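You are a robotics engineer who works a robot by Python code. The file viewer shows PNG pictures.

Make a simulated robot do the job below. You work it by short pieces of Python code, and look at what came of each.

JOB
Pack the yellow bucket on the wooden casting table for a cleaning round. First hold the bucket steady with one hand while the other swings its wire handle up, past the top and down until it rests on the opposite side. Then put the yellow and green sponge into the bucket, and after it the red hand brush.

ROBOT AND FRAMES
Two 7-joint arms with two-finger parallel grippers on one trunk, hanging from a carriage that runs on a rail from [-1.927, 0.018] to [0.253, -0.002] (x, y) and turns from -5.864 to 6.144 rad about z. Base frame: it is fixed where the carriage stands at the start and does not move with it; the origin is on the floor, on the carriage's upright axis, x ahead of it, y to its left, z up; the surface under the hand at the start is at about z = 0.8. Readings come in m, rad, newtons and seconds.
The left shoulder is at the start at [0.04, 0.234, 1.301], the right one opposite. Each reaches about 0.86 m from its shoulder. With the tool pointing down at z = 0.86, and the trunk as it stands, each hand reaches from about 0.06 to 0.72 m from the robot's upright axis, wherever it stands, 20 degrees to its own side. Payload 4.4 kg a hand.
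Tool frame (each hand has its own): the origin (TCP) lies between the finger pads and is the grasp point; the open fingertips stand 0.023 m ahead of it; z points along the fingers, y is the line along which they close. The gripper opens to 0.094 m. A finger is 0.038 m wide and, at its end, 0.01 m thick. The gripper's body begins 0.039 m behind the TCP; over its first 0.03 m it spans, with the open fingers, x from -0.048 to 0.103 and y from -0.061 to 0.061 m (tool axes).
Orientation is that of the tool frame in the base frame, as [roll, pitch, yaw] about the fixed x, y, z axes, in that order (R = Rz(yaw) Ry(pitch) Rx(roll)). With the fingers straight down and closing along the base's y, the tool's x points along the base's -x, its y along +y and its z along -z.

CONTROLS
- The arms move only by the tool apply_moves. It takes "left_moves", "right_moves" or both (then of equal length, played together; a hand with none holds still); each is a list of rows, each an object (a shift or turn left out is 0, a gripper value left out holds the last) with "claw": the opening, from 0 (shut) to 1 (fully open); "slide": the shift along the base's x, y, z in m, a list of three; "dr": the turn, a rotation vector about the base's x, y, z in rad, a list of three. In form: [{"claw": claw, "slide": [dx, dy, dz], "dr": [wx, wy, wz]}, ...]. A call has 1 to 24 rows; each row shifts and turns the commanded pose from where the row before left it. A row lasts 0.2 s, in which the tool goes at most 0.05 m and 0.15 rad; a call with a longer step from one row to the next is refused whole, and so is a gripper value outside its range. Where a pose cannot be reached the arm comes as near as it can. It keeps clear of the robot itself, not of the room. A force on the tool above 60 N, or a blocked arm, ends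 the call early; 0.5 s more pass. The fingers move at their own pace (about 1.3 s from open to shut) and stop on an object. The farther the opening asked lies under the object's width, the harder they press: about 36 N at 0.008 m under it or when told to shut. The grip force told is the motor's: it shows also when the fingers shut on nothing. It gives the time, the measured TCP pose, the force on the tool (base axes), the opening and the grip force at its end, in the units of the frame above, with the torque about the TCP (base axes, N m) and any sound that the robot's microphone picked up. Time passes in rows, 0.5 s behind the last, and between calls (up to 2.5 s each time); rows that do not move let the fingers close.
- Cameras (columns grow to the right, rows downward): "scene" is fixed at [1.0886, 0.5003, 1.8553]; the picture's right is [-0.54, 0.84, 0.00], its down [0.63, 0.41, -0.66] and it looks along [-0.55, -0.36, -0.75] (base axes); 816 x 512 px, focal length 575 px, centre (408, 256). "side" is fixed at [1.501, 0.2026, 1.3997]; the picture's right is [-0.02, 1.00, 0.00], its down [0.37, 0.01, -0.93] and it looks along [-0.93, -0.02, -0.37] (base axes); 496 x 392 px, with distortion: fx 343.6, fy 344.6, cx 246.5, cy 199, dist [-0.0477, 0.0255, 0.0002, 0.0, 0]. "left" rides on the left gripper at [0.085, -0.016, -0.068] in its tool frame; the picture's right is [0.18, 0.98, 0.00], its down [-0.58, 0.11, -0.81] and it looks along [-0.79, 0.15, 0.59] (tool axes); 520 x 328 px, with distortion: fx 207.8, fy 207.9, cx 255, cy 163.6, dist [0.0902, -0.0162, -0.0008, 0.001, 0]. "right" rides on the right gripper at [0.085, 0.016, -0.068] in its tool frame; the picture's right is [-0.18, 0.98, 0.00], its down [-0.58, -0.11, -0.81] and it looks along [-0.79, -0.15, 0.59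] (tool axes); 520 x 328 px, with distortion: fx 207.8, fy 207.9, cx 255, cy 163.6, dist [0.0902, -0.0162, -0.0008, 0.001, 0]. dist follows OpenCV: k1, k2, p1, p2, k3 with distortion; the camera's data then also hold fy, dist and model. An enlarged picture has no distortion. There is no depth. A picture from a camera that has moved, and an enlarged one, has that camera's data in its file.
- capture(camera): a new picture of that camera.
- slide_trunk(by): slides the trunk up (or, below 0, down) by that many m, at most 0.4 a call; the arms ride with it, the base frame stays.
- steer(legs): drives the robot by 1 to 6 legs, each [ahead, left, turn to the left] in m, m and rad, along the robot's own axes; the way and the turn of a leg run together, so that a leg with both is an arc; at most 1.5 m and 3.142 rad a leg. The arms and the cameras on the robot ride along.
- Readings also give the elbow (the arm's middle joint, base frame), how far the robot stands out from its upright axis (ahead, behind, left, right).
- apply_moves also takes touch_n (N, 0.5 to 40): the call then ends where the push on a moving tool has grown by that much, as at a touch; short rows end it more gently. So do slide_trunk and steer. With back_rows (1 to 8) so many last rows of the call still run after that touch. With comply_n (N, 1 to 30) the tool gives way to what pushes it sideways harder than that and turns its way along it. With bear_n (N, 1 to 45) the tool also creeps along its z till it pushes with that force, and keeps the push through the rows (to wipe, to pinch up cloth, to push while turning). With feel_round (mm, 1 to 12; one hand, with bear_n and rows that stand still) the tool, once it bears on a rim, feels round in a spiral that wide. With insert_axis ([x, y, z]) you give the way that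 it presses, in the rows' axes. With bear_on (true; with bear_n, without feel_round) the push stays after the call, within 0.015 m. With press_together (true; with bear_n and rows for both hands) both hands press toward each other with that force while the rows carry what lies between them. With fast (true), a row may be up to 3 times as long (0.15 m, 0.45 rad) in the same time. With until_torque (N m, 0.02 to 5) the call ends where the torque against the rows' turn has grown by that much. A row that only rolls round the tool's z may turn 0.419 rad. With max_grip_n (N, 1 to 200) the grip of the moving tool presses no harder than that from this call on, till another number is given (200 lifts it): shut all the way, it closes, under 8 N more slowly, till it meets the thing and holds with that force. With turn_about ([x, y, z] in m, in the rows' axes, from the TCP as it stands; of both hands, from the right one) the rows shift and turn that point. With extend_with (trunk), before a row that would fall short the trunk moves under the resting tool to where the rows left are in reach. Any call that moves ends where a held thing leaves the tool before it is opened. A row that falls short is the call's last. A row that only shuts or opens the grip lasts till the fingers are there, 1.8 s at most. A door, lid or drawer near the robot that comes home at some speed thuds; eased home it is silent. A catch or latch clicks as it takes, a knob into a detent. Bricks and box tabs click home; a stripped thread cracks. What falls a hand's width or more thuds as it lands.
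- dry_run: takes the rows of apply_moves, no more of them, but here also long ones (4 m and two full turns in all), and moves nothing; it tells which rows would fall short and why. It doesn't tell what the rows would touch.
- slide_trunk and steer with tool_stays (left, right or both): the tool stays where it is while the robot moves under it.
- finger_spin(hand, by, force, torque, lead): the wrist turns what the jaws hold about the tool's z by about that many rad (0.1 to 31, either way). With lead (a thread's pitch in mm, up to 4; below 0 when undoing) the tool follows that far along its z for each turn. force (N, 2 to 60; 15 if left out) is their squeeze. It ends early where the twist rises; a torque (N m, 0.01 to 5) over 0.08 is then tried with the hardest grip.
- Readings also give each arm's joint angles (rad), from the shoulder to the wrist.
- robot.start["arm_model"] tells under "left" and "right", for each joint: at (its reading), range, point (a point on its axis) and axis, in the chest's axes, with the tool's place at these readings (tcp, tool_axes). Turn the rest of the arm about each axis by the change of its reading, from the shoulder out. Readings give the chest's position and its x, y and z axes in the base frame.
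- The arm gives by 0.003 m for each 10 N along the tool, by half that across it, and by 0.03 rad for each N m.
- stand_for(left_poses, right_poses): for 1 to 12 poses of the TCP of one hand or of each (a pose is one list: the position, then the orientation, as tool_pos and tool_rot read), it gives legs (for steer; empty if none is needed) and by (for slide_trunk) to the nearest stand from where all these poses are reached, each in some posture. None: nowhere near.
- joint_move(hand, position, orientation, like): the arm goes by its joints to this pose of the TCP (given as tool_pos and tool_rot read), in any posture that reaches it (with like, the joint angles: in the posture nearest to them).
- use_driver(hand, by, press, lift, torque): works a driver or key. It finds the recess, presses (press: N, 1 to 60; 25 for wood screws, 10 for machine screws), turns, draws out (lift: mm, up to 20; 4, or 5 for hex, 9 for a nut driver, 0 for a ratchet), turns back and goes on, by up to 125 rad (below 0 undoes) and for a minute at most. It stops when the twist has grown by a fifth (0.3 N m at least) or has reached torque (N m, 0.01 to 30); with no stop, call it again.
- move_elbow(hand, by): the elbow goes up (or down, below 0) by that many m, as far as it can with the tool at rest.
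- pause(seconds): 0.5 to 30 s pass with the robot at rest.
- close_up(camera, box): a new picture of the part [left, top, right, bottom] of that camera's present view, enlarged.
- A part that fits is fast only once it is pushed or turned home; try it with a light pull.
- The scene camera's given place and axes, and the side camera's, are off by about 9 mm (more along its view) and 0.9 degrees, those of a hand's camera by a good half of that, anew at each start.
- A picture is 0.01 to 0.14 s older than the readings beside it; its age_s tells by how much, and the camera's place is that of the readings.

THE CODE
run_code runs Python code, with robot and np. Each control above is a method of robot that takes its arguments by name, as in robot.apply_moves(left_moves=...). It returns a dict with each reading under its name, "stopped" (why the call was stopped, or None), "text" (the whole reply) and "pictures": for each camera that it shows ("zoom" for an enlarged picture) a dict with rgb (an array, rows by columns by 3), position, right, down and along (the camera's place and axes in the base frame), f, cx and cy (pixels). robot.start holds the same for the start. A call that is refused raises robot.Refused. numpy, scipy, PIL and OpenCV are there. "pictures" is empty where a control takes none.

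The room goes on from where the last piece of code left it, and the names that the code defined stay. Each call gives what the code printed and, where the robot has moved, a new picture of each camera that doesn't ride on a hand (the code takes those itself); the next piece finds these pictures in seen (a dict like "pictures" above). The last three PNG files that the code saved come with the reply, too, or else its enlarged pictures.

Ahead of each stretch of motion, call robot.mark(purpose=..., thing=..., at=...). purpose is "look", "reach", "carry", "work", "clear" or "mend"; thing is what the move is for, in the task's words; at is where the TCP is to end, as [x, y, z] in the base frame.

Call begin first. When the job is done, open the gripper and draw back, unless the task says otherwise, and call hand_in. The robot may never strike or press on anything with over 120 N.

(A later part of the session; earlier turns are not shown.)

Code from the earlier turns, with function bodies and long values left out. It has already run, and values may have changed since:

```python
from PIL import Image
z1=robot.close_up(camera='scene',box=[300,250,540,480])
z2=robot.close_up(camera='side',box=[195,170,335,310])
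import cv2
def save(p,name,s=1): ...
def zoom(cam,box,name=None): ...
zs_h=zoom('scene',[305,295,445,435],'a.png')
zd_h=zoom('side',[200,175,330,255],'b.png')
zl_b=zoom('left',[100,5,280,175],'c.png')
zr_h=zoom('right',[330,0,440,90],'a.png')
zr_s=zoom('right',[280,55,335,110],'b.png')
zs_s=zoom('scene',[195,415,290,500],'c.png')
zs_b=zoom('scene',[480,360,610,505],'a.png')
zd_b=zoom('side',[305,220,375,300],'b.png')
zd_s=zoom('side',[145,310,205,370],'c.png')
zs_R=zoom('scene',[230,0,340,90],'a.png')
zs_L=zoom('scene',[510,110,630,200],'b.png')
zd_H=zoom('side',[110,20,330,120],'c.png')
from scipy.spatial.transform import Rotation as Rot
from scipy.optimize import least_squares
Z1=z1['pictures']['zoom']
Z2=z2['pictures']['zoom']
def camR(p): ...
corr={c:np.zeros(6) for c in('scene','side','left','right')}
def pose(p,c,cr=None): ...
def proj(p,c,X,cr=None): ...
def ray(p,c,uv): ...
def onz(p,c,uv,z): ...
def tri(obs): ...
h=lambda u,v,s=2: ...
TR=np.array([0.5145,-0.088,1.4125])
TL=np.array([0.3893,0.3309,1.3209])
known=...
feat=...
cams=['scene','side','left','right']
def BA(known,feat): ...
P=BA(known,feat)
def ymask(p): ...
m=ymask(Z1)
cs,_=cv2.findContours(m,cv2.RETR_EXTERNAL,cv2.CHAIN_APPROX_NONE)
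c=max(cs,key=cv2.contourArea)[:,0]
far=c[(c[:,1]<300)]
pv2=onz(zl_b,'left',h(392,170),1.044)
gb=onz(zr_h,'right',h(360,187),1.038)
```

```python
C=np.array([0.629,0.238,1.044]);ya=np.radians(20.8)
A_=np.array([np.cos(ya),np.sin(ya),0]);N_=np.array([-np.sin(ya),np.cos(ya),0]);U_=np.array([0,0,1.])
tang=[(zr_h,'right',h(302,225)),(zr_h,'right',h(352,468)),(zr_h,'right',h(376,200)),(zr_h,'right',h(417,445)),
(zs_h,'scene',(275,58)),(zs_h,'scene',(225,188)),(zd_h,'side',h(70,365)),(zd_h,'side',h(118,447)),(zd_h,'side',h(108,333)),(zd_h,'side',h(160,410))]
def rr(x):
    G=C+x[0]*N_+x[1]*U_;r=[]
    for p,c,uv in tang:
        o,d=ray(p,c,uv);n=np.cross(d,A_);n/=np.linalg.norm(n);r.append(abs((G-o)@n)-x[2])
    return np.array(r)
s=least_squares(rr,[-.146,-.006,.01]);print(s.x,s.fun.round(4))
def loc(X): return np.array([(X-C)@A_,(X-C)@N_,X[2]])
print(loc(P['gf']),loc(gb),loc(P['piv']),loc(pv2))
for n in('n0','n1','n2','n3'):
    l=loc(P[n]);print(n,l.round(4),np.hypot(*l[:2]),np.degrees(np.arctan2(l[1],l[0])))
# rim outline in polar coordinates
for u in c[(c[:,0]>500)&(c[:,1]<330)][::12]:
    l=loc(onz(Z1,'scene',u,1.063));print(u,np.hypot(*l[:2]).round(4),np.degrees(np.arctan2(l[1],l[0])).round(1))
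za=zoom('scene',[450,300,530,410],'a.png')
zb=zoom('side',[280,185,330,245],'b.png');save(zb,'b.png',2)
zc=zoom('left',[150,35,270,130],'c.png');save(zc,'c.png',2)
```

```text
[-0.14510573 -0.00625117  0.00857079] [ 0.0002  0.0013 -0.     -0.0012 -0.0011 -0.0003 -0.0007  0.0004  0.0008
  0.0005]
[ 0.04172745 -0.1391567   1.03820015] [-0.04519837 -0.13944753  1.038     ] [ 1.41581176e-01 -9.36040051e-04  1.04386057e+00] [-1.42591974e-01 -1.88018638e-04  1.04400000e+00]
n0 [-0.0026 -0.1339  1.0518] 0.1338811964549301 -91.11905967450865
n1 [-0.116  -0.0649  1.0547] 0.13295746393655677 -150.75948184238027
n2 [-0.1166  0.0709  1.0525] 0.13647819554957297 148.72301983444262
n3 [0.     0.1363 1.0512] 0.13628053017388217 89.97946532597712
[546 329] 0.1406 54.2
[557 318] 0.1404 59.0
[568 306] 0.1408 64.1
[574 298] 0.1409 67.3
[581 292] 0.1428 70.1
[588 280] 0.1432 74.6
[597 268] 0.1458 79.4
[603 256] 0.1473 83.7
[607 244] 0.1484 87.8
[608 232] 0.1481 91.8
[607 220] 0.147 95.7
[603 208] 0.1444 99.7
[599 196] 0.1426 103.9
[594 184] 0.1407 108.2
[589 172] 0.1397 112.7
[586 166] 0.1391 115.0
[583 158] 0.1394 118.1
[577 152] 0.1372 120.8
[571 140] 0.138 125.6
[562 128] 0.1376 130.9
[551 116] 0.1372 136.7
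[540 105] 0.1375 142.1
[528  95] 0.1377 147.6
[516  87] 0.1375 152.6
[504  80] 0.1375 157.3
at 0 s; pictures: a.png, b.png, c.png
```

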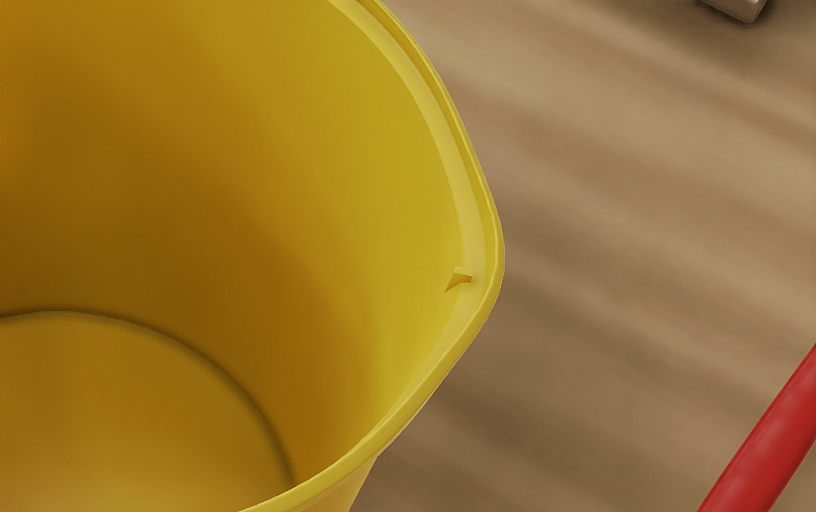

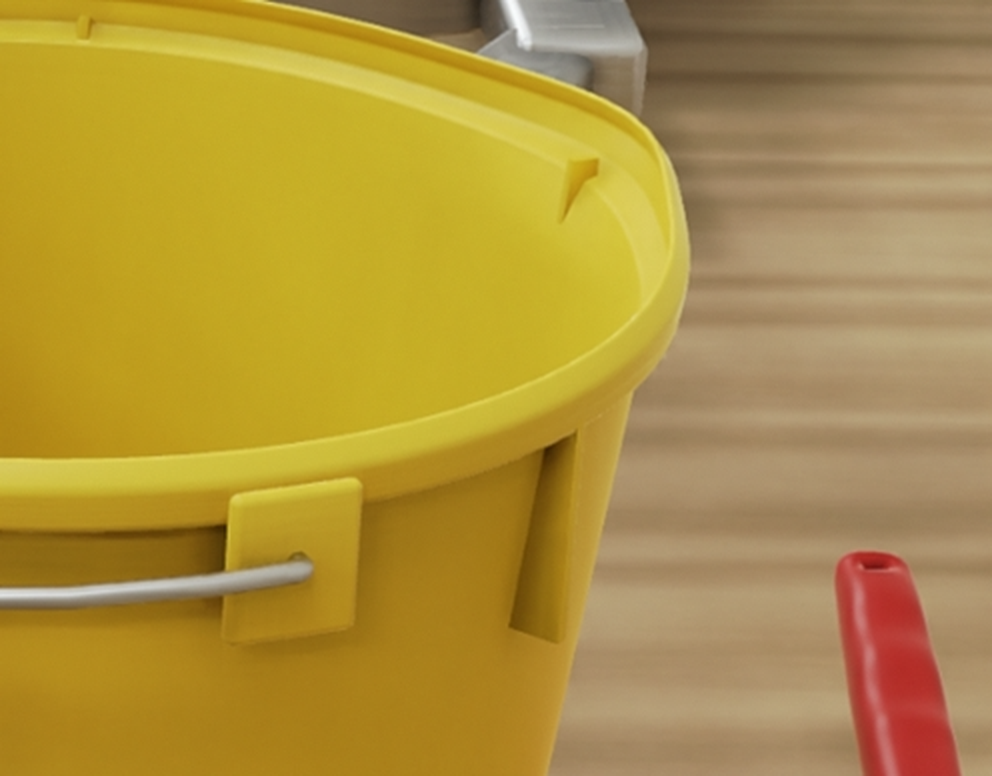

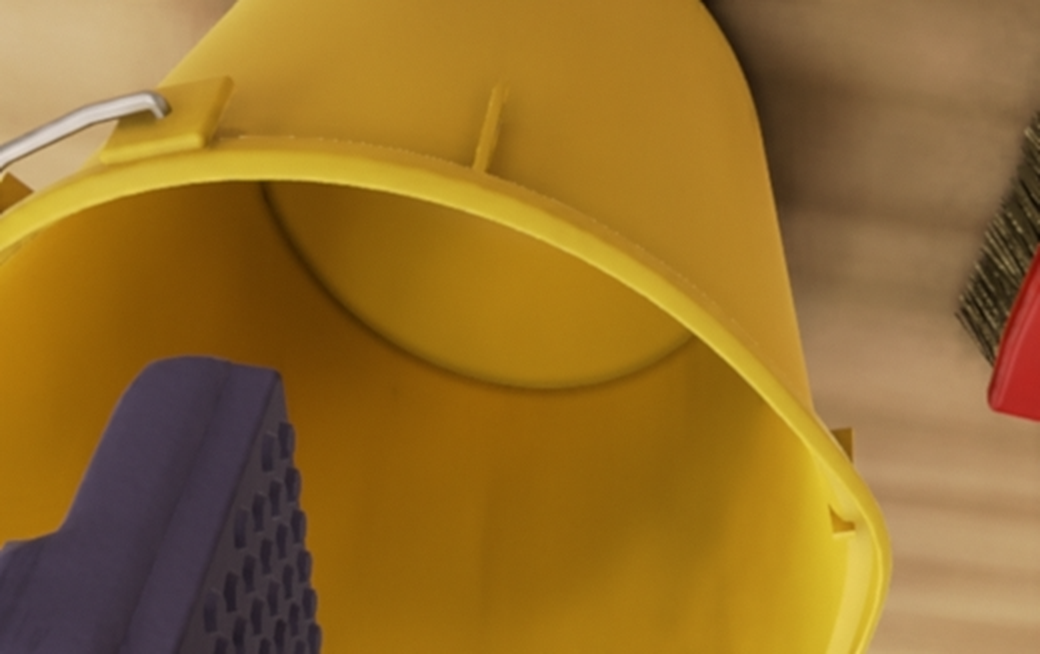

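```python
S0=robot.start['pictures']['scene'];D0=robot.start['pictures']['side']
print('wall edge',[onz(S0,'scene',u,.8).round(3) for u in[(718,510),(765,350),(812,195)]],[onz(D0,'side',u,.8).round(3) for u in[(495,337),(352,170)]])
print('front edge',[onz(S0,'scene',u,.8).round(3) for u in[(110,510),(330,283),(500,110)]])
print('casting ring',tri([(S0,'scene',(716,141)),(zd_H,'side',h(1165,803,2.5))]))
print('casting foot',onz(S0,'scene',(565,300),.82),onz(S0,'scene',(524,281),.82))
# ribs
def oncyl_plane(p,c,uv,ang):
    o,d=ray(p,c,uv);a=np.radians(ang);n=-np.sin(a)*A_+np.cos(a)*N_
    X=o+d*((C-o)@n)/(d@n);l=loc(X);return np.hypot(*l[:2]).round(4),l[2].round(4)
rb=tri([(zs_h,'scene',(664,495)),(zb,'side',h(559,642))]);l=loc(rb);print('rib30 outer bottom',np.hypot(*l[:2]),np.degrees(np.arctan2(l[1],l[0])),l[2])
for u in[(559,642),(511,627),(575,432),(543,450)]: print(oncyl_plane(zb,'side',h(*u),29.4))
rb=tri([(zs_h,'scene',(357,425)),(zd_h,'side',h(445,598))]);l=loc(rb);print('rib-30 outer bottom',np.hypot(*l[:2]),np.degrees(np.arctan2(l[1],l[0])),l[2])
for u,z in[((498,93),1.012),((481,170),1.05)]:
    l=loc(onz(zc,'left',h(*u),z));print('rib150',np.hypot(*l[:2]),np.degrees(np.arctan2(l[1],l[0])))
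# floor of bucket
for z in(.8,.805,.81,.815):
    Q=np.array([onz(Z1,'scene',u,z) for u in[(293,322),(330,279),(400,260),(470,284),(508,340)]]+[onz(zc,'left',h(*u),z) for u in[(265,200),(350,320),(540,390),(680,345)]])
    print(z,np.linalg.norm(Q[:,:2]-C[:2],axis=1).round(4))
print('outer bottom',np.linalg.norm(onz(Z1,'scene',(395,476),.803)[:2]-C[:2]),np.linalg.norm(onz(Z2,'side',(250,372),.802)[:2]-C[:2]))
# sponge
for p,cn,us in[(zs_s,'scene',[(381,62),(566,120),(425,410),(229,347)]),(zr_s,'right',[h(344,282),h(570,183),h(652,448),h(441,529)])]:
    Q=np.array([onz(p,cn,u,.829) for u in us]);print(Q.round(4),Q.mean(0),np.linalg.norm(Q-np.roll(Q,1,0),axis=1),np.degrees(np.arctan2(*(Q[2]+Q[3]-Q[0]-Q[1])[[1,0]])))
```

```text
wall edge [array([0.487, 0.79 , 0.8  ]), array([0.082, 0.794, 0.8  ]), array([-0.527,  0.804,  0.8  ])] [array([0.839, 0.792, 0.8  ]), array([-0.584,  0.82 ,  0.8  ])]
front edge [array([ 1.081, -0.108,  0.8  ]), array([ 0.464, -0.106,  0.8  ]), array([-0.396, -0.097,  0.8  ])]
casting ring [-0.20087722  0.51514772  1.06314056]
casting foot [0.21610144 0.3783626  0.82      ] [0.21781986 0.27634041 0.82      ]
rib30 outer bottom 0.1379866706498983 29.353896122401267 1.0062214816793378
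(np.float64(0.1386), np.float64(1.0061))
(np.float64(0.1278), np.float64(1.0057))
(np.float64(0.1381), np.float64(1.0506))
(np.float64(0.1316), np.float64(1.0448))
rib-30 outer bottom 0.13654775744917672 -30.632175708016277 1.0055491018428877
rib150 0.13708151628402074 150.0128538637161
rib150 0.13777153861239974 149.56754390336425
0.8 [0.1018 0.1033 0.1037 0.1046 0.103  0.1071 0.1108 0.1071 0.1032]
0.805 [0.1006 0.1009 0.1007 0.1021 0.1018 0.1047 0.1073 0.1036 0.1009]
0.81 [0.0994 0.0986 0.0978 0.0997 0.1008 0.1024 0.1039 0.1    0.0987]
0.815 [0.0983 0.0963 0.0948 0.0973 0.0997 0.1002 0.1005 0.0964 0.0965]
outer bottom 0.10426220646055716 0.10481322507804418
[[ 0.8488 -0.0195  0.829 ]
 [ 0.8311  0.0416  0.829 ]
 [ 0.9206  0.0678  0.829 ]
 [ 0.9389  0.0066  0.829 ]] [0.88486032 0.02412827 0.829     ] [0.09379295 0.06356692 0.09321099 0.06385145] 16.252845879961004
[[ 0.852  -0.0187  0.829 ]
 [ 0.8334  0.0428  0.829 ]
 [ 0.9234  0.0694  0.829 ]
 [ 0.9413  0.0073  0.829 ]] [0.88753217 0.02519923 0.829     ] [0.09303354 0.06419904 0.09383118 0.06459861] 16.370842861403897
at 0 s; pictures: none, as the robot has not moved
```

```python
AM=robot.start['arm_model']
def rv(a,t):
    K=np.array([[0,-a[2],a[1]],[a[2],0,-a[0]],[-a[1],a[0],0]]);return np.eye(3)+np.sin(t)*K+(1-np.cos(t))*K@K
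for hnd in AM:
    for k in('at','range','point','axis','tcp','tool_axes'): AM[hnd][k]=np.array(AM[hnd][k],float)
    AM[hnd]['axis']/=np.linalg.norm(AM[hnd]['axis'],axis=1)[:,None]
def fk(hand,q,st):
    m=AM[hand];R=rv([0,0,1],st[3]);t=np.array(st[:3],float);pts=[];axs=[]
    for i in range(7):
        p=m['point'][i];a=m['axis'][i];pts.append(R@p+t);axs.append(R@a)
        Ri=rv(a,q[i]-m['at'][i]);t=t+R@(p-Ri@p);R=R@Ri
    return R@m['tcp']+t,R@m['tool_axes'].T,np.array(pts),np.array(axs)
def ik(hand,p,Rt,q0,st,n=60,marg=.03):
    q=np.array(q0,float);lo,hi=AM[hand]['range'].T
    for _ in range(n):
        x,R,pts,axs=fk(hand,q,st)
        e=np.r_[p-x,.3*Rot.from_matrix(Rt@R.T).as_rotvec()]
        if np.linalg.norm(e)<2e-4:break
        J=np.r_[np.cross(axs,x-pts).T,.3*axs.T]
        for _ in range(2):
            dq=J.T@np.linalg.solve(J@J.T+1e-4*np.eye(6),e)
            bad=((q<=lo+marg+1e-9)&(dq<0))|((q>=hi-marg-1e-9)&(dq>0))
            if not bad.any():break
            J[:,bad]=0
        dq*=min(1,.4/max(1e-9,abs(dq).max()))
        q=np.clip(q+dq,lo+marg,hi-marg)
    return q,np.linalg.norm(e)
rng=np.random.default_rng(0)
def allik(hand,p,Rt,st,n=30):
    lo,hi=AM[hand]['range'].T;out=[]
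    for _ in range(n):
        q,e=ik(hand,p,Rt,rng.uniform(lo,hi),st,40)
        if e<1e-3: out.append(q)
    return out
def frame(z,x):
    z=np.array(z,float);z/=np.linalg.norm(z);x=np.array(x,float);x=x-z*(x@z);x/=np.linalg.norm(x);return np.c_[x,np.cross(z,x),z]
RD=frame([0,0,-1],[-1,0,0])
def interp(p0,R0,p1,R1,n):
    w=Rot.from_matrix(R1@R0.T).as_rotvec()
    return [(p0+(p1-p0)*s,Rot.from_rotvec(w*s).as_matrix()@R0) for s in np.arange(1,n+1)/n]
def follow(hand,path,q,st):
    qs=[];es=[]
    for p,R in path:
        q,e=ik(hand,p,R,q,st,25);qs.append(q);es.append(e)
    return np.array(qs),np.array(es)
def rad(th): th=np.radians(th);return -np.cos(th)*N_+np.sin(th)*U_
def er(a): a=np.radians(a);return np.cos(a)*A_+np.sin(a)*N_
qL0=AM['left']['at'];qR0=AM['right']['at']
import time;t0=time.time()
ths=np.arange(0,181,10)
for hd in(30,45,60,75,90):
  for zz in(1.3,1.4):
    st=(.25,0,zz,np.radians(hd))
    x,R,_,_=fk('right',qR0,st);out=[]
    for sg in(1,-1):
        path=interp(x,R,C+.162*rad(0),frame(N_,sg*A_),20)+[(C+.162*rad(t),frame(-rad(t),sg*A_)) for t in ths]
        qs,es=follow('right',path,qR0,st)
        ok=es[20:]<1e-3
        out.append((sg,int((es[:20]>1e-3).sum()),''.join('#' if o else '.' for o in ok),qs[19].round(1).tolist()))
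    x,R,_,_=fk('left',qL0,st)
    pl=C+.151*er(150);pl[2]=1.012
    qs,es=follow('left',interp(x,R,pl,frame(-er(150),-U_),20),qL0,st)
    print(hd,zz,out,'L',es.max().round(3),qs[-1].round(1))
print(time.time()-t0)
```

```text
30 1.3 [(1, 8, '...................', [1.9, 0.9, -2.2, 2.1, -2.8, -0.3, -3.0]), (-1, 0, '##############.....', [0.2, 0.8, -0.5, 2.0, -0.9, 0.8, -3.0])] L 0.136 [-1.1  2.5  0.1  2.5 -1.  -1.3  2.5]
30 1.4 [(1, 9, '...................', [1.7, 0.8, -2.2, 1.8, -2.8, -0.4, -3.0]), (-1, 1, '.#############.....', [0.0, -0.0, 0.2, 1.7, -1.6, 1.6, -3.0])] L 0.207 [-1.1  2.5  0.   2.5 -1.1 -1.2  2.6]
45 1.3 [(1, 11, '...................', [0.5, 1.5, -0.9, 2.1, -2.8, -0.5, -3.0]), (-1, 0, '###############....', [-0.3, 0.7, 0.0, 2.1, -1.0, 0.8, -3.0])] L 0.153 [-1.1  2.5  0.3  2.5 -1.1 -1.   2.5]
45 1.4 [(1, 11, '...................', [0.6, 1.4, -1.1, 1.8, -2.8, -0.7, -3.0]), (-1, 1, '.##############....', [-0.1, -0.1, 0.6, 1.9, -1.6, 1.7, -3.0])] L 0.228 [-1.1  2.5  0.2  2.4 -1.2 -0.9  2.6]
60 1.3 [(1, 12, '...................', [-1.1, 1.2, 1.2, 2.4, -2.8, -0.5, -3.0]), (-1, 4, '..#....#########...', [2.4, 2.5, -2.5, 2.3, -0.9, 0.9, -3.0])] L 0.194 [-1.1  2.5  0.5  2.4 -1.2 -0.7  2.6]
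60 1.4 [(1, 13, '...................', [-1.1, 1.4, 1.0, 2.2, -2.8, -0.6, -3.0]), (-1, 1, '.####..#########...', [-0.1, -0.2, 1.0, 2.0, -1.6, 2.0, -3.0])] L 0.267 [-1.1  2.5  0.4  2.3 -1.4 -0.7  2.8]
75 1.3 [(1, 13, '...................', [1.1, 2.3, -1.5, 2.5, -2.8, -0.4, -3.0]), (-1, 11, '..#......########..', [2.1, 2.5, -2.4, 2.3, -0.8, 0.7, -3.0])] L 0.249 [-1.1  2.5  0.7  2.4 -1.4 -0.5  2.8]
75 1.4 [(1, 14, '...................', [-1.1, 1.0, 0.9, 1.9, -2.8, -1.1, -3.0]), (-1, 11, '...#.....########..', [2.1, 2.5, -2.5, 2.2, -0.9, 0.7, -3.0])] L 0.317 [-1.1  2.5  0.5  2.4 -1.6 -0.5  3. ]
90 1.3 [(1, 14, '...................', [1.2, 2.5, -1.7, 2.5, -2.8, -0.4, -3.0]), (-1, 13, '...........#####...', [1.7, 2.5, -2.3, 2.4, -0.8, 0.3, -3.0])] L 0.308 [-1.1  2.5  0.8  2.5 -1.6 -0.4  3. ]
90 1.4 [(1, 14, '...................', [1.9, 1.8, -2.5, 2.5, -2.8, 0.6, -3.0]), (-1, 14, '...........#######.', [1.9, 2.5, -2.5, 2.3, -1.0, 0.2, -3.0])] L 0.377 [-1.1  2.5  0.5  2.5 -1.6 -0.6  2.7]
6.849111080169678
at 0 s; pictures: none, as the robot has not moved
```

```python
Z0={}
for hnd in AM:
    x,R,pts,axs=fk(hnd,np.zeros(7),(0,0,0,0));Z0[hnd]=(x,R,pts,axs);print(hnd,x.round(3),R.round(2).tolist(),pts.round(3).tolist(),axs.round(2).tolist())
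```

```text
left [ 0.04   0.234 -0.862] [[-1.0, 0.0, -0.0], [0.0, 1.0, -0.0], [0.0, -0.0, -1.0]] [[0.04, 0.161, 0.0], [0.04, 0.234, 0.0], [0.04, 0.234, -0.112], [0.071, 0.234, -0.375], [0.04, 0.234, -0.479], [0.04, 0.234, -0.7], [0.04, 0.234, -0.755]] [[0.0, -1.0, 0.0], [1.0, 0.0, 0.0], [-0.0, 0.0, 1.0], [-0.0, -1.0, -0.0], [0.0, -0.0, 1.0], [-0.0, -1.0, 0.0], [0.0, 0.0, 1.0]]
right [ 0.04  -0.234 -0.862] [[-1.0, 0.0, -0.0], [0.0, 1.0, -0.0], [0.0, -0.0, -1.0]] [[0.04, -0.161, 0.0], [0.04, -0.234, 0.0], [0.04, -0.234, -0.112], [0.071, -0.234, -0.374], [0.04, -0.234, -0.479], [0.04, -0.234, -0.7], [0.04, -0.234, -0.755]] [[0.0, -1.0, 0.0], [-1.0, 0.0, 0.0], [-0.0, 0.0, -1.0], [-0.0, -1.0, -0.0], [-0.0, 0.0, -1.0], [-0.0, -1.0, 0.0], [-0.0, -0.0, -1.0]]
at 0 s; pictures: none, as the robot has not moved
```

```python
SW=np.radians(np.arange(-180,180,4.))
LU,LF,EO=.375,.325,.031
def Ry_(t): return rv([0,-1,0],t)
def wrap(a): return (a+np.pi)%(2*np.pi)-np.pi
def aik(hand,p,Rt,st,sb=0,wb=1):
    """all swivels; sb shoulder branch (0:|q2|<90deg), wb sign of q6. returns q, margin, elbow(base)"""
    sg=1 if hand=='left' else -1
    Rc=rv([0,0,1],st[3]);S=np.array([.04,sg*.2343,0])
    W=Rc.T@(p-.162*Rt[:,2]-np.array(st[:3]))-S;Rg=Rc.T@Rt@RD.T
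    d=np.linalg.norm(W);a=np.hypot(LU,EO);b=np.hypot(LF,EO)
    cs=(d*d-a*a-b*b)/(2*a*b)
    if abs(cs)>1: return np.zeros((len(SW),7)),-np.ones(len(SW)),np.zeros((len(SW),3))
    q4=np.arccos(cs)+np.arctan2(EO,LU)+np.arctan2(EO,LF)
    E0=np.array([EO,0,-LU]);W0=E0+Ry_(q4)@np.array([-EO,0,-LF])
    u0=W0/np.linalg.norm(W0);v0=E0-u0*(E0@u0);v0/=np.linalg.norm(v0);F0=np.c_[u0,v0,np.cross(u0,v0)]
    u=W/d;dn=np.array([0,0,-1.]);dn=dn-u*(dn@u);dn/=np.linalg.norm(dn);sd=sg*np.cross(u,dn)
    v=np.cos(SW)[:,None]*dn+np.sin(SW)[:,None]*sd
    F=np.stack([np.tile(u,(len(SW),1)),v,np.cross(u,v)],2);Rs=F@F0.T
    e=Rot.from_matrix(Rs).as_euler('YXZ')
    if sb: e=np.c_[e[:,0]+np.pi,np.pi-e[:,1],e[:,2]+np.pi]
    q=np.zeros((len(SW),7));q[:,0]=wrap(-e[:,0]);q[:,1]=wrap(sg*e[:,1]);q[:,2]=wrap(sg*e[:,2]);q[:,3]=q4
    Rw=np.transpose(Rs@Ry_(q4),(0,2,1))@Rg
    e=Rot.from_matrix(Rw).as_euler('ZYZ')
    if wb>0: e=np.c_[e[:,0]+np.pi,-e[:,1],e[:,2]+np.pi]
    q[:,4]=wrap(sg*e[:,0]);q[:,5]=-e[:,1];q[:,6]=wrap(sg*e[:,2])
    lo,hi=AM[hand]['range'].T
    mg=np.minimum(q-lo,hi-q).min(1)
    El=((Rs@E0)+S)@Rc.T+np.array(st[:3])
    return q,mg,El
import warnings;warnings.filterwarnings('ignore')
st0=(0,0,1.3012,0)
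def show(hand,p,R,st,br=((0,1),(0,-1),(1,1),(1,-1)),tag=''):
    for sb,wb in br:
        q,mg,El=aik(hand,p,R,st,sb,wb);print(tag,sb,'%2d'%wb,''.join('#' if m>.15 else '+' if m>0 else '.' for m in mg[30:]))
show('left',TL,RD,st0);show('right',TR,RD,st0)
q,mg,El=aik('left',TL,RD,st0,1,-1);i=np.abs(q-qL0).sum(1).argmin();print(q[i].round(2),np.degrees(SW[i]),El[i])
q,mg,El=aik('right',TR,RD,st0,0,1);i=np.abs(q-qR0).sum(1).argmin();print(q[i].round(2),np.degrees(SW[i]),El[i])
for st in[(.15,0,1.3,np.radians(20)),(.25,0,1.35,np.radians(45)),(.2,0,1.4,np.radians(70))]:
    print(st)
    for xx in(-1,1):
        show('left',pl,frame(-er(150),xx*U_),st,br=((0,-1),(1,-1)),tag='L %2d'%xx)
    for t in(0,30,60,90,120,150,165): show('right',C+.162*rad(t),frame(-rad(t),-A_),st,br=((0,1),),tag='R%3d'%t)
```

```text
0  1 ..................................++######++................
 0 -1 ..................................++######++................
 1  1 ....................................+###########+++.........
 1 -1 ....................................+###########+++.........
 0  1 ....................................+++##############++.....
 0 -1 ....................................+++##############++.....
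 1  1 ............................................................
 1 -1 ............................................................
[-0.27  2.22  0.5   2.1   2.19 -1.39  0.72] 116.00000000000001 [0.12966391 0.52471847 1.52301861]
[ 1.93  0.38 -1.31  1.45 -1.27  1.99 -1.97] 84.0 [ 0.37370154 -0.3467703   1.43378851]
(0.15, 0, 1.3, np.float64(0.3490658503988659))
L -1 0 -1 ........+++##################################+++............
L -1 1 -1 ............................................................
L  1 0 -1 ........+++#########+.+######################+++............
L  1 1 -1 ............................................................
R  0 0  1 ........+++##########++++++......+++############++..........
R 30 0  1 ..............++#########################++..++#++..........
R 60 0  1 ......................+++#########################+++.......
R 90 0  1 ...............................+++####################+++...
R120 0  1 .........................................+++................
R150 0  1 ............................................................
R165 0  1 ............................................................
(0.25, 0, 1.35, np.float64(0.7853981633974483))
L -1 0 -1 ......+++###################################+++.............
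L -1 1 -1 ............................................................
L  1 0 -1 ......+++###############+###################+++.............
L  1 1 -1 ............................................................
R  0 0  1 ..........+++######++++++++......++#############++..........
R 30 0  1 ...............++###########################................
R 60 0  1 .......................++####################++.............
R 90 0  1 ...............................+++################+++.......
R120 0  1 .......................................+++###########+++....
R150 0  1 ............................................................
R165 0  1 ............................................................
(0.2, 0, 1.4, np.float64(1.2217304763960306))
L -1 0 -1 ......+++#################...+##############+++.............
L -1 1 -1 ............................................................
L  1 0 -1 ......+++#################..################+++.............
L  1 1 -1 ............................................................
R  0 0  1 ...............++++............+++##########++++++++####+...
R 30 0  1 .................++#################+++................+####
R 60 0  1 .......................+++++++++++++++.....................+
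R 90 0  1 ...............................++##########+................
R120 0  1 .....................................+++#######+++..........
R150 0  1 .............................................++++++.........
R165 0  1 ............................................................
at 0 s; pictures: none, as the robot has not moved
```

```python
RH=.1452
def swing_pose(th,ta,d=.006):
    """th handle angle from the start side, ta tool angle (90 = fingers down)"""
    S=C+RH*rad(th);return S+(.023-d)*rad(ta),frame(-rad(ta),-A_)
def bott(hand,path,st,sb,wb,step=3):
    best=None
    for p,R in path:
        q,mg,El=aik(hand,p,R,st,sb,wb)
        if best is None: best=mg.copy()
        else:
            cand=[np.where(np.abs(q-np.roll(qp,k,0)).max(1)<.8,np.roll(best,k),-1) for k in range(-step,step+1)]
            best=np.minimum(mg,np.max(cand,0))
        qp=q
    return best.max()
def yawv(a): a=np.radians(a);return np.array([np.cos(a),np.sin(a),0])
for x0 in(.15,.25):
 for hd in(30,40,50,60):
  for zz in(1.3,1.38,1.46):
    st=(x0,0,zz,np.radians(hd));o=[]
    for tae in(90,105,120,135):
        path=[swing_pose(t,min(t,tae) if t<70 else 70+(tae-70)*min(1,(t-70)/70)) for t in np.arange(0,181,10)]
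        o.append(round(bott('right',path,st,0,1),2))
    sp=aik('right',np.array([.886,.0245,.827]),frame(-U_,-yawv(16.3)),st,0,1)[1].max()
    sp2=aik('right',np.array([.64,.265,.835]),frame(-U_,-yawv(60)),st,0,1)[1].max()
    Rb=frame(yawv(-6)*np.sin(.7)-U_*np.cos(.7),yawv(-6))
    b1=[round(aik('left',np.array([.5,.477,.86]),Rb,st,0,w)[1].max(),2) for w in(-1,1)]
    b2=[round(aik('left',np.array([.6,.25,.94]),frame(-U_,yawv(-20)),st,0,w)[1].max(),2) for w in(-1,1)]
    print(x0,hd,zz,np.array(o),'sponge',round(sp,2),round(sp2,2),'brush',np.array(b1),np.array(b2))
```

```text
0.15 30 1.3 [ 0.24  0.18 -0.03 -1.  ] sponge 0.22 0.39 brush [0.66 0.55] [0.3  0.62]
0.15 30 1.38 [ 0.01  0.01 -1.   -1.  ] sponge -1.0 0.19 brush [0.72 0.58] [0.25 0.57]
0.15 30 1.46 [-1. -1. -1. -1.] sponge -1.0 -1.0 brush [0.76 0.84] [0.21 0.48]
0.15 40 1.3 [0.28 0.28 0.25 0.05] sponge 0.43 0.55 brush [0.51 0.66] [0.15 0.4 ]
0.15 40 1.38 [ 0.04  0.04  0.04 -1.  ] sponge 0.07 0.43 brush [0.57 0.75] [0.14 0.34]
0.15 40 1.46 [-1. -1. -1. -1.] sponge -1.0 0.13 brush [0.68 0.77] [0.13 0.23]
0.15 50 1.3 [0.29 0.29 0.29 0.18] sponge 0.53 0.66 brush [0.47 0.82] [0.06 0.17]
0.15 50 1.38 [0.07 0.07 0.07 0.07] sponge 0.38 0.59 brush [0.54 0.7 ] [0.05 0.1 ]
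0.15 50 1.46 [-0.39 -1.   -1.   -1.  ] sponge -1.0 0.39 brush [0.47 0.47] [-1. -1.]
0.15 60 1.3 [0.24 0.24 0.24 0.19] sponge 0.58 0.75 brush [0.44 0.58] [-0.07 -0.07]
0.15 60 1.38 [0.08 0.08 0.08 0.08] sponge 0.53 0.7 brush [0.44 0.44] [-0.21 -0.21]
0.15 60 1.46 [-0.18 -1.   -1.   -1.  ] sponge -1.0 0.58 brush [-1. -1.] [-1. -1.]
0.25 30 1.3 [ 0.28  0.14 -0.02 -0.26] sponge 0.75 0.54 brush [0.66 0.54] [0.56 0.68]
0.25 30 1.38 [ 0.07  0.07 -0.07 -1.  ] sponge 0.61 0.46 brush [0.81 0.57] [0.51 0.75]
0.25 30 1.46 [-1. -1. -1. -1.] sponge -1.0 0.28 brush [0.94 0.72] [0.46 0.7 ]
0.25 40 1.3 [0.17 0.17 0.17 0.02] sponge 0.84 0.74 brush [0.62 0.59] [0.44 0.61]
0.25 40 1.38 [ 0.08  0.08  0.08 -0.01] sponge 0.75 0.66 brush [0.68 0.63] [0.4  0.59]
0.25 40 1.46 [-1. -1. -1. -1.] sponge 0.49 0.52 brush [0.72 0.86] [0.33 0.54]
0.25 50 1.3 [0.05 0.05 0.05 0.05] sponge 0.92 0.79 brush [0.57 0.69] [0.3  0.43]
0.25 50 1.38 [0.08 0.08 0.08 0.08] sponge 0.86 0.75 brush [0.62 0.77] [0.25 0.41]
0.25 50 1.46 [-1. -1. -1. -1.] sponge 0.66 0.73 brush [0.7  0.82] [0.2  0.35]
0.25 60 1.3 [-0.05 -0.05 -0.05 -0.05] sponge 0.89 0.73 brush [0.53 0.86] [0.15 0.25]
0.25 60 1.38 [-0.01 -0.01 -0.01 -0.01] sponge 0.94 0.71 brush [0.6  0.76] [0.14 0.22]
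0.25 60 1.46 [-0.3 -1.  -1.  -1. ] sponge 0.76 0.73 brush [0.6 0.6] [0.12 0.16]
at 0 s; pictures: none, as the robot has not moved
```

```python
st=(.2,0,1.3012,np.radians(45))
pre=C+.22*er(150);pre[2]=1.015
for xx in(-1,1):
  for wb in(-1,1):
    q,mg,El=aik('left',pre,frame(-er(150),xx*U_),st,0,wb)
    for sw in(44,60,76,92):
        i=np.argmin(abs(np.degrees(SW)-sw))
        tr=np.array([fk('left',qL0+(q[i]-qL0)*s,st)[0] for s in np.linspace(0,1,11)])
        print(xx,wb,sw,q[i].round(2),mg[i].round(2),'el',El[i].round(2),'len',np.linalg.norm(np.diff(tr,axis=0),axis=1).sum().round(2),'mid',tr[3].round(2),tr[6].round(2),tr[8].round(2))
print('brush')
for wb in(-1,1):
  for nm,p,R in(('pick',np.array([.5,.477,.86]),Rb),('up',np.array([.52,.42,1.2]),frame(-U_,yawv(-10))),('place',np.array([.6,.25,.94]),frame(-U_,yawv(-20)))):
    q,mg,El=aik('left',p,R,st,0,wb)
    for sw in(60,76,92,108):
        i=np.argmin(abs(np.degrees(SW)-sw));print(nm,wb,sw,q[i].round(2),mg[i].round(2),El[i].round(2))
```

```text
-1 -1 44 [ 0.01  0.65 -0.83  2.26  0.06 -0.18  0.38] 0.26 el [-0.07  0.36  0.99] len 0.71 mid [0.2  0.61 1.16] [0.25 0.55 1.01] [0.34 0.43 0.97]
-1 -1 60 [ 0.27  0.78 -1.15  2.26 -0.9  -0.3   1.44] 0.26 el [-0.05  0.43  1.03] len 0.78 mid [0.18 0.65 1.17] [0.24 0.6  1.03] [0.34 0.47 0.99]
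-1 -1 76 [ 0.6   0.83 -1.54  2.26 -1.13 -0.53  1.79] 0.26 el [-0.01  0.49  1.08] len 0.83 mid [0.15 0.66 1.17] [0.23 0.62 1.03] [0.35 0.48 0.99]
-1 -1 92 [ 0.94  0.79 -1.94  2.26 -1.18 -0.77  1.96] 0.26 el [0.05 0.53 1.13] len 0.87 mid [0.13 0.66 1.16] [0.23 0.62 1.01] [0.36 0.48 0.99]
-1 1 44 [ 0.01  0.65 -0.83  2.26 -3.08  0.18 -2.77] -0.22 el [-0.07  0.36  0.99] len 0.76 mid [0.2  0.71 1.23] [0.28 0.6  1.14] [0.35 0.42 1.06]
-1 1 60 [ 0.27  0.78 -1.15  2.26  2.24  0.3  -1.7 ] 0.26 el [-0.05  0.43  1.03] len 0.54 mid [0.23 0.53 1.19] [0.29 0.48 1.07] [0.35 0.39 1.02]
-1 1 76 [ 0.6   0.83 -1.54  2.26  2.01  0.53 -1.35] 0.26 el [-0.01  0.49  1.08] len 0.56 mid [0.22 0.55 1.18] [0.29 0.49 1.06] [0.37 0.39 1.02]
-1 1 92 [ 0.94  0.79 -1.94  2.26  1.96  0.77 -1.18] 0.26 el [0.05 0.53 1.13] len 0.58 mid [0.22 0.56 1.18] [0.31 0.49 1.06] [0.39 0.38 1.03]
1 -1 44 [ 0.01  0.65 -0.83  2.26  0.06 -0.18 -2.77] 0.24 el [-0.07  0.36  0.99] len 0.71 mid [0.2  0.61 1.16] [0.25 0.55 1.01] [0.34 0.43 0.97]
1 -1 60 [ 0.27  0.78 -1.15  2.26 -0.9  -0.3  -1.7 ] 0.26 el [-0.05  0.43  1.03] len 0.78 mid [0.18 0.65 1.17] [0.24 0.6  1.03] [0.34 0.47 0.99]
1 -1 76 [ 0.6   0.83 -1.54  2.26 -1.13 -0.53 -1.35] 0.26 el [-0.01  0.49  1.08] len 0.83 mid [0.15 0.66 1.17] [0.23 0.62 1.03] [0.35 0.48 0.99]
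1 -1 92 [ 0.94  0.79 -1.94  2.26 -1.18 -0.77 -1.18] 0.26 el [0.05 0.53 1.13] len 0.87 mid [0.12 0.66 1.16] [0.23 0.62 1.01] [0.36 0.48 0.99]
1 1 44 [ 0.01  0.65 -0.83  2.26 -3.08  0.18  0.38] -0.22 el [-0.07  0.36  0.99] len 0.76 mid [0.2  0.71 1.23] [0.28 0.6  1.14] [0.35 0.42 1.06]
1 1 60 [ 0.27  0.78 -1.15  2.26  2.24  0.3   1.44] 0.26 el [-0.05  0.43  1.03] len 0.54 mid [0.23 0.53 1.19] [0.29 0.48 1.07] [0.35 0.39 1.02]
1 1 76 [ 0.6   0.83 -1.54  2.26  2.01  0.53  1.79] 0.26 el [-0.01  0.49  1.08] len 0.56 mid [0.22 0.55 1.18] [0.29 0.49 1.06] [0.37 0.39 1.02]
1 1 92 [ 0.94  0.79 -1.94  2.26  1.96  0.77  1.96] 0.26 el [0.05 0.53 1.13] len 0.58 mid [0.22 0.56 1.18] [0.31 0.49 1.06] [0.39 0.38 1.03]
brush
pick -1 60 [ 0.58  0.56 -0.98  1.54  0.9  -0.79  2.96] 0.04 [0.07 0.46 1.03]
pick -1 76 [ 0.78  0.64 -1.31  1.54  0.94 -0.62 -3.13] -0.13 [0.08 0.5  1.08]
pick -1 92 [ 1.01  0.65 -1.66  1.54  0.92 -0.46 -2.89] 0.11 [0.11 0.53 1.13]
pick -1 108 [ 1.23  0.61 -2.    1.54  0.76 -0.3  -2.52] 0.49 [0.14 0.54 1.18]
up -1 60 [ 1.29  0.33 -1.    1.68  1.33 -2.06 -2.89] -0.05 [0.24 0.51 1.22]
up -1 76 [ 1.48  0.42 -1.28  1.68  1.52 -1.84 -2.85] 0.15 [0.23 0.53 1.28]
up -1 92 [ 1.69  0.45 -1.57  1.68  1.69 -1.62 -2.86] 0.14 [0.22 0.54 1.34]
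up -1 108 [ 1.9   0.42 -1.86  1.68  1.86 -1.4  -2.9 ] 0.1 [0.21 0.52 1.41]
place -1 60 [ 0.98 -0.   -1.37  1.4   0.95 -1.64 -2.96] 0.05 [0.31 0.39 1.1 ]
place -1 76 [ 1.15  0.01 -1.59  1.4   1.15 -1.48 -2.86] 0.14 [0.32 0.42 1.15]
place -1 92 [ 1.31 -0.01 -1.82  1.4   1.35 -1.29 -2.8 ] 0.2 [0.34 0.42 1.2 ]
place -1 108 [ 1.47 -0.07 -2.04  1.4   1.54 -1.1  -2.77] 0.23 [0.36 0.42 1.25]
pick 1 60 [ 0.58  0.56 -0.98  1.54 -2.24  0.79 -0.18] 0.62 [0.07 0.46 1.03]
pick 1 76 [ 0.78  0.64 -1.31  1.54 -2.2   0.62  0.01] 0.66 [0.08 0.5  1.08]
pick 1 92 [ 1.01  0.65 -1.66  1.54 -2.22  0.46  0.25] 0.64 [0.11 0.53 1.13]
pick 1 108 [ 1.23  0.61 -2.    1.54 -2.38  0.3   0.63] 0.48 [0.14 0.54 1.18]
up 1 60 [ 1.29  0.33 -1.    1.68 -1.81  2.06  0.25] -0.05 [0.24 0.51 1.22]
up 1 76 [ 1.48  0.42 -1.28  1.68 -1.63  1.84  0.29] 0.17 [0.23 0.53 1.28]
up 1 92 [ 1.69  0.45 -1.57  1.68 -1.46  1.62  0.28] 0.39 [0.22 0.54 1.34]
up 1 108 [ 1.9   0.42 -1.86  1.68 -1.28  1.4   0.24] 0.61 [0.21 0.52 1.41]
place 1 60 [ 0.98 -0.   -1.37  1.4  -2.19  1.64  0.19] 0.37 [0.31 0.39 1.1 ]
place 1 76 [ 1.15  0.01 -1.59  1.4  -1.99  1.48  0.28] 0.41 [0.32 0.42 1.15]
place 1 92 [ 1.31 -0.01 -1.82  1.4  -1.79  1.29  0.34] 0.39 [0.34 0.42 1.2 ]
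place 1 108 [ 1.47 -0.07 -2.04  1.4  -1.6   1.1   0.37] 0.33 [0.36 0.42 1.25]
at 0 s; pictures: none, as the robot has not moved
```

```python
def brief(r):
    for k in r:
        if k not in('pictures','text','chest axes','stands out'): print(k,':',r[k])
    t=[l for l in r['text'].split('\n') if not any(l.startswith(k) for k in r)]
    print(t)
pl=C+.153*er(150);pl[2]=1.015
robot.mark(purpose='reach',thing='yellow bucket',at=pl.tolist())
r=robot.steer(legs=[[0.2,0,0],[0,0,0.781]])
brief(r);print(r['chest axes'])
```

```text
stopped : None
time_s : 3.5
left_tool_pos : [0.2399, 0.5082, 1.3213]
left_tool_rot : [3.141, 0.002, -2.352]
left_wrist_force : [-0.5, 0.5, 0.3]
left_wrist_torque : [-0.01, 0.0, -0.02]
left_width : 0.094
left_grip_force : 0.0
left_joint angles : [-0.274, 2.206, 0.508, 2.098, 2.18, -1.401, 0.726]
left_elbow : [-0.082, 0.4592, 1.5235]
right_tool_pos : [0.6246, 0.3021, 1.4115]
right_tool_rot : [3.141, -0.001, -2.353]
right_wrist_force : [0.9, 0.0, 0.6]
right_wrist_torque : [-0.02, -0.02, -0.01]
right_width : 0.094
right_grip_force : 0.0
right_joint angles : [1.906, 0.379, -1.276, 1.447, -1.286, 2.011, -1.962]
right_elbow : [0.7123, 0.0222, 1.427]
trunk travel left (down, up) : [-0.438, 0.332]
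robot x, y, heading : [0.202, -0.0043, 0.796]
chest position : [0.2004, -0.0011, 1.3011]
[]
[[0.7039, 0.7103, -0.0001], [-0.7103, 0.7039, 0.0004], [0.0003, -0.0002, 1.0]]
at 4 s; pictures: scene, side
```

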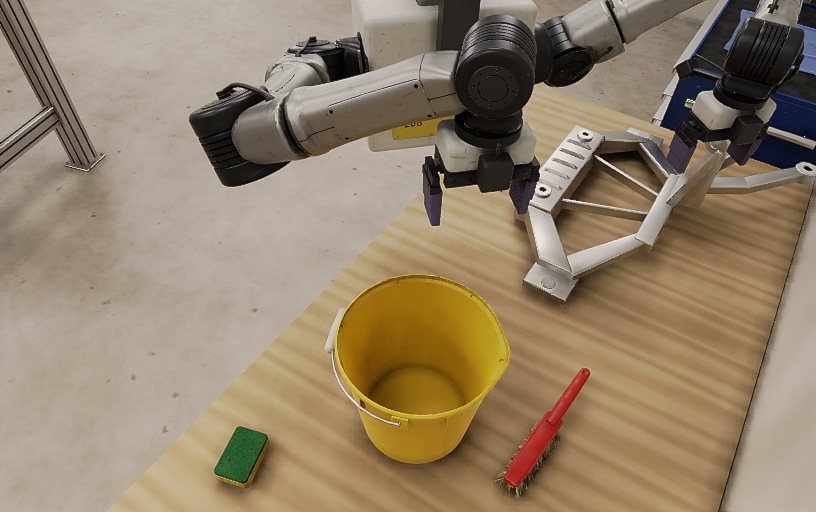

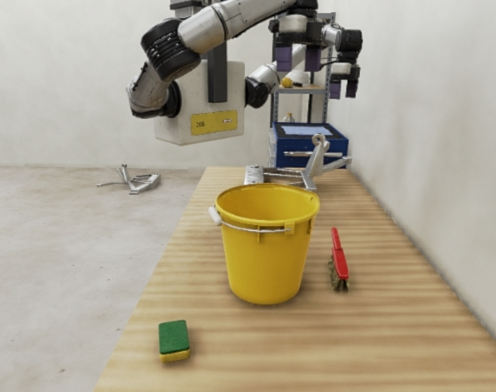

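```python
last=r
def stand(r): 
    a=r['chest axes'][0];return (*r['chest position'],np.arctan2(a[1],a[0]))
def tool(r,hand): return np.array(r[hand+'_tool_pos']),Rot.from_euler('xyz',r[hand+'_tool_rot']).as_matrix()
def eul(R): return Rot.from_matrix(R).as_euler('xyz').tolist()
def draw(p,cn,pts,name,s=1,lines=()):
    im=cv2.resize(np.asarray(p['rgb']).astype(np.uint8),None,fx=s,fy=s,interpolation=cv2.INTER_CUBIC)
    for L in lines:
        cv2.polylines(im,[np.round(proj(p,cn,np.array(L))*s*16).astype(np.int32)],False,(0,80,255),1,cv2.LINE_AA,4)
    if len(pts):
        for u in proj(p,cn,np.array(pts))*s: cv2.drawMarker(im,(int(round(u[0])),int(round(u[1]))),(0,255,255),cv2.MARKER_CROSS,11,1)
    Image.fromarray(im).save(name)
def tips(r,hand):
    p,R=tool(r,hand);w=r[hand+'_width']/2
    return [p+R@np.array([a*.019,b*w,.023]) for a in(-1,1) for b in(-1,1)]
z=zoom('scene',[410,150,550,235]);draw(z,'scene',tips(r,'right'),'a.png')
z=zoom('scene',[660,110,780,185]);draw(z,'scene',tips(r,'left'),'b.png')
L1=robot.capture(camera='left')['pictures']['left'];R1=robot.capture(camera='right')['pictures']['right']
rim=[C+.136*er(a)+U_*.021 for a in range(0,361,5)]
draw(R1,'right',[P[k] for k in('hb1','hb2','bf','n3')],'c.png',2)
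def rows(path,p0,R0,claw=None):
    out=[]
    for i,(p,R) in enumerate(path):
        d={'slide':(p-p0).tolist(),'dr':Rot.from_matrix(R@R0.T).as_rotvec().tolist()}
        c=claw[i] if isinstance(claw,(list,np.ndarray)) else claw
        if c is not None:d['claw']=float(c)
        out.append(d);p0,R0=p,R
    return out
st=stand(r);RLh=frame(-er(150),-U_)
q,mg,El=aik('left',pre,RLh,st,0,1);i=np.argmin(abs(np.degrees(SW)-84));qpre=q[i];print(qpre,El[i])
for s_ in np.linspace(0,1,11):
    x,R,pts,_=fk('left',qL0+(qpre-qL0)*s_,st);print(x.round(3),'r',np.linalg.norm((x-C)[:2]).round(3),'cam',(x+R@[.103,0,-.06]).round(2),'el',pts[3].round(2))
```

```text
[ 0.77859682  0.82576733 -1.74274944  2.25346508  1.97296749  0.64530173
 -1.25153338] [0.0151709  0.50703305 1.10039332]
[0.24  0.508 1.321] r 0.474 cam [0.17 0.44 1.38] el [-0.08  0.46  1.52]
[0.222 0.536 1.279] r 0.504 cam [0.13 0.47 1.33] el [-0.13  0.46  1.48]
[0.214 0.552 1.232] r 0.52 cam [0.11 0.49 1.26] el [-0.16  0.47  1.43]
[0.219 0.556 1.184] r 0.519 cam [0.11 0.5  1.19] el [-0.18  0.47  1.38]
[0.236 0.547 1.137] r 0.5 cam [0.13 0.5  1.12] el [-0.19  0.47  1.32]
[0.265 0.525 1.095] r 0.463 cam [0.16 0.48 1.05] el [-0.18  0.48  1.27]
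[0.301 0.49  1.062] r 0.414 cam [0.21 0.45 1.  ] el [-0.16  0.49  1.22]
[0.339 0.444 1.039] r 0.356 cam [0.25 0.42 0.96] el [-0.13  0.49  1.18]
[0.374 0.39  1.025] r 0.297 cam [0.3  0.37 0.93] el [-0.09  0.5   1.14]
[0.4   0.331 1.018] r 0.248 cam [0.33 0.33 0.92] el [-0.04  0.5   1.11]
[0.413 0.273 1.015] r 0.219 cam [0.35 0.28 0.91] el [0.02 0.51 1.1 ]
at 4 s; pictures: a.png, b.png, c.png
```

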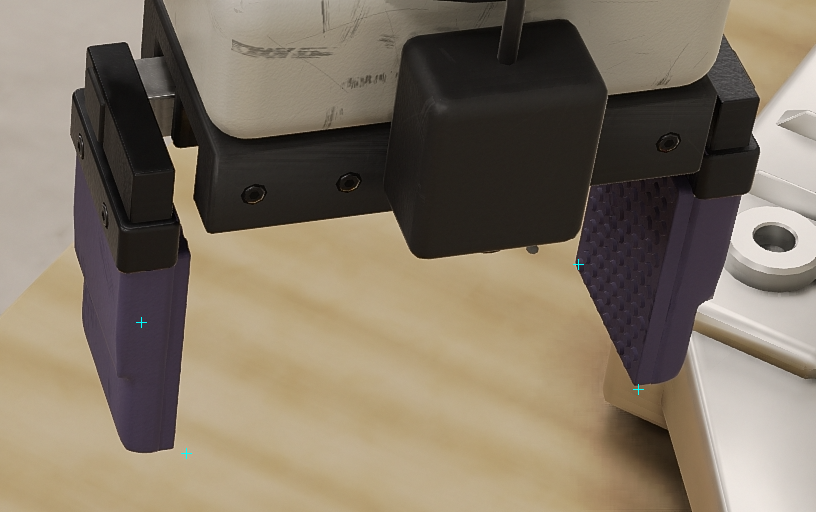

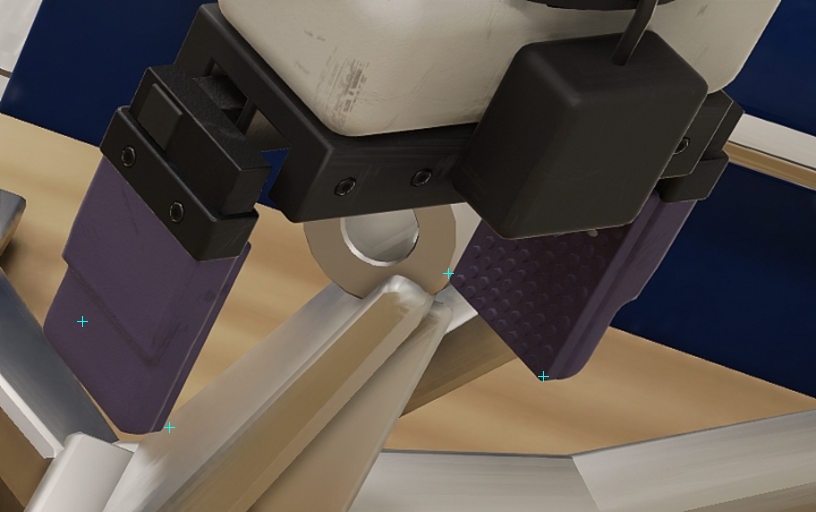

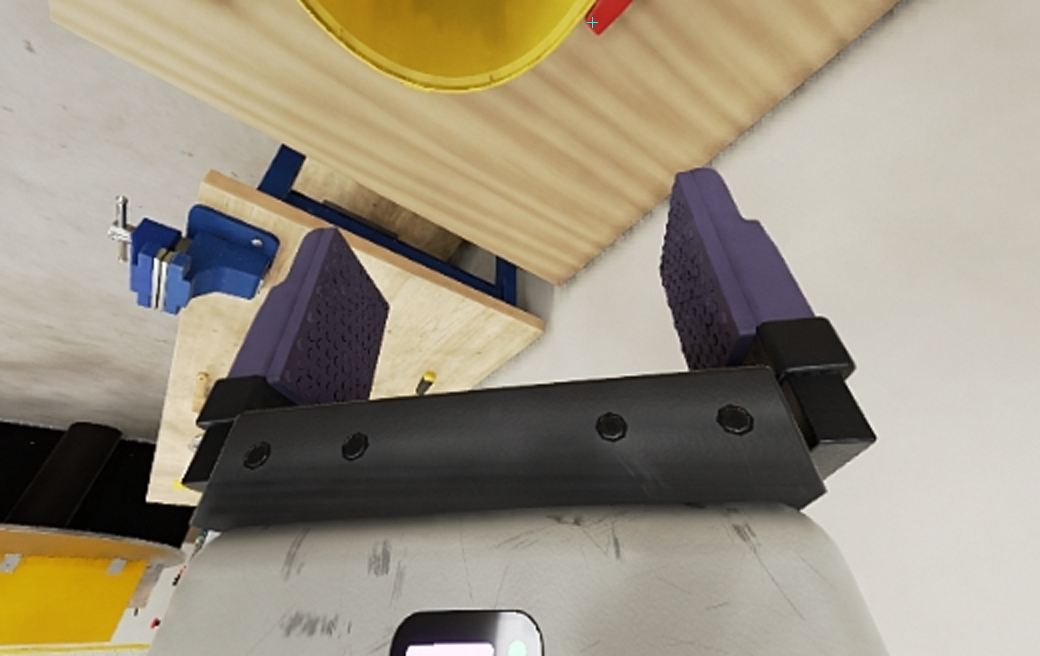

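```python
ring=tri([(z,'scene',(380,228)),(zd_H,'side',h(1165,803,2.5))]);print(ring)
for sw in(84,96,104,112):
    i=np.argmin(abs(np.degrees(SW)-sw));qq=q[i]
    F=[fk('left',qL0+(qq-qL0)*s_,st) for s_ in np.linspace(0,1,41)]
    print(sw,qq.round(2),mg[i].round(2),El[i].round(2),'ring',min(np.linalg.norm(f[2][3]-ring) for f in F).round(3),'tip r',min(np.linalg.norm((f[0]+f[1]@[0,b*.057,.023]-C)[:2]) for f in F for b in(-1,0,1)).round(3),'ymax',max(f[0][1] for f in F).round(2))
pR,RR=tool(r,'right')
p0,R0_=swing_pose(-2.5,-2.5)
print(p0)
d=robot.dry_run(right_moves=rows([(np.array([.68,.08,1.25]),frame(-rad(50),-A_)),(p0-.05*N_,R0_),(p0,R0_)]+[swing_pose(t,ta) for t,ta in[(15,15),(30,30),(45,45),(60,60),(75,75),(90,88),(105,100),(120,110),(135,116),(150,120),(165,120),(180,120)]],pR,RR))
print(d['text']);print(d.keys())
```

```text
[-0.19169157  0.51532241  1.06413016]
84 [ 0.78  0.83 -1.74  2.25  1.97  0.65 -1.25] 0.26 [0.02 0.51 1.1 ] ring 0.127 tip r 0.196 ymax 0.56
96 [ 1.02  0.77 -2.03  2.25  1.95  0.83 -1.14] 0.26 [0.06 0.53 1.14] ring 0.141 tip r 0.196 ymax 0.56
104 [ 1.16  0.71 -2.2   2.25  1.96  0.95 -1.07] 0.26 [0.09 0.54 1.16] ring 0.147 tip r 0.195 ymax 0.56
112 [ 1.27  0.63 -2.34  2.25  1.97  1.07 -1.01] 0.22 [0.12 0.55 1.19] ring 0.15 tip r 0.19 ymax 0.56
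[0.68654353 0.08651559 1.03692494]
right hand would fall short: row 2, 3, 4 (row 2: joint 7 at its end (1 is at the shoulder); short by 0.101 m and 0.436 rad; another posture of the arm reaches the last pose; with extend_with the robot looks for a place from which the rows are in reach)
dict_keys(['stopped', 'text', 'right hand would fall short', 'pictures'])
at 4 s; pictures: scene, side
```

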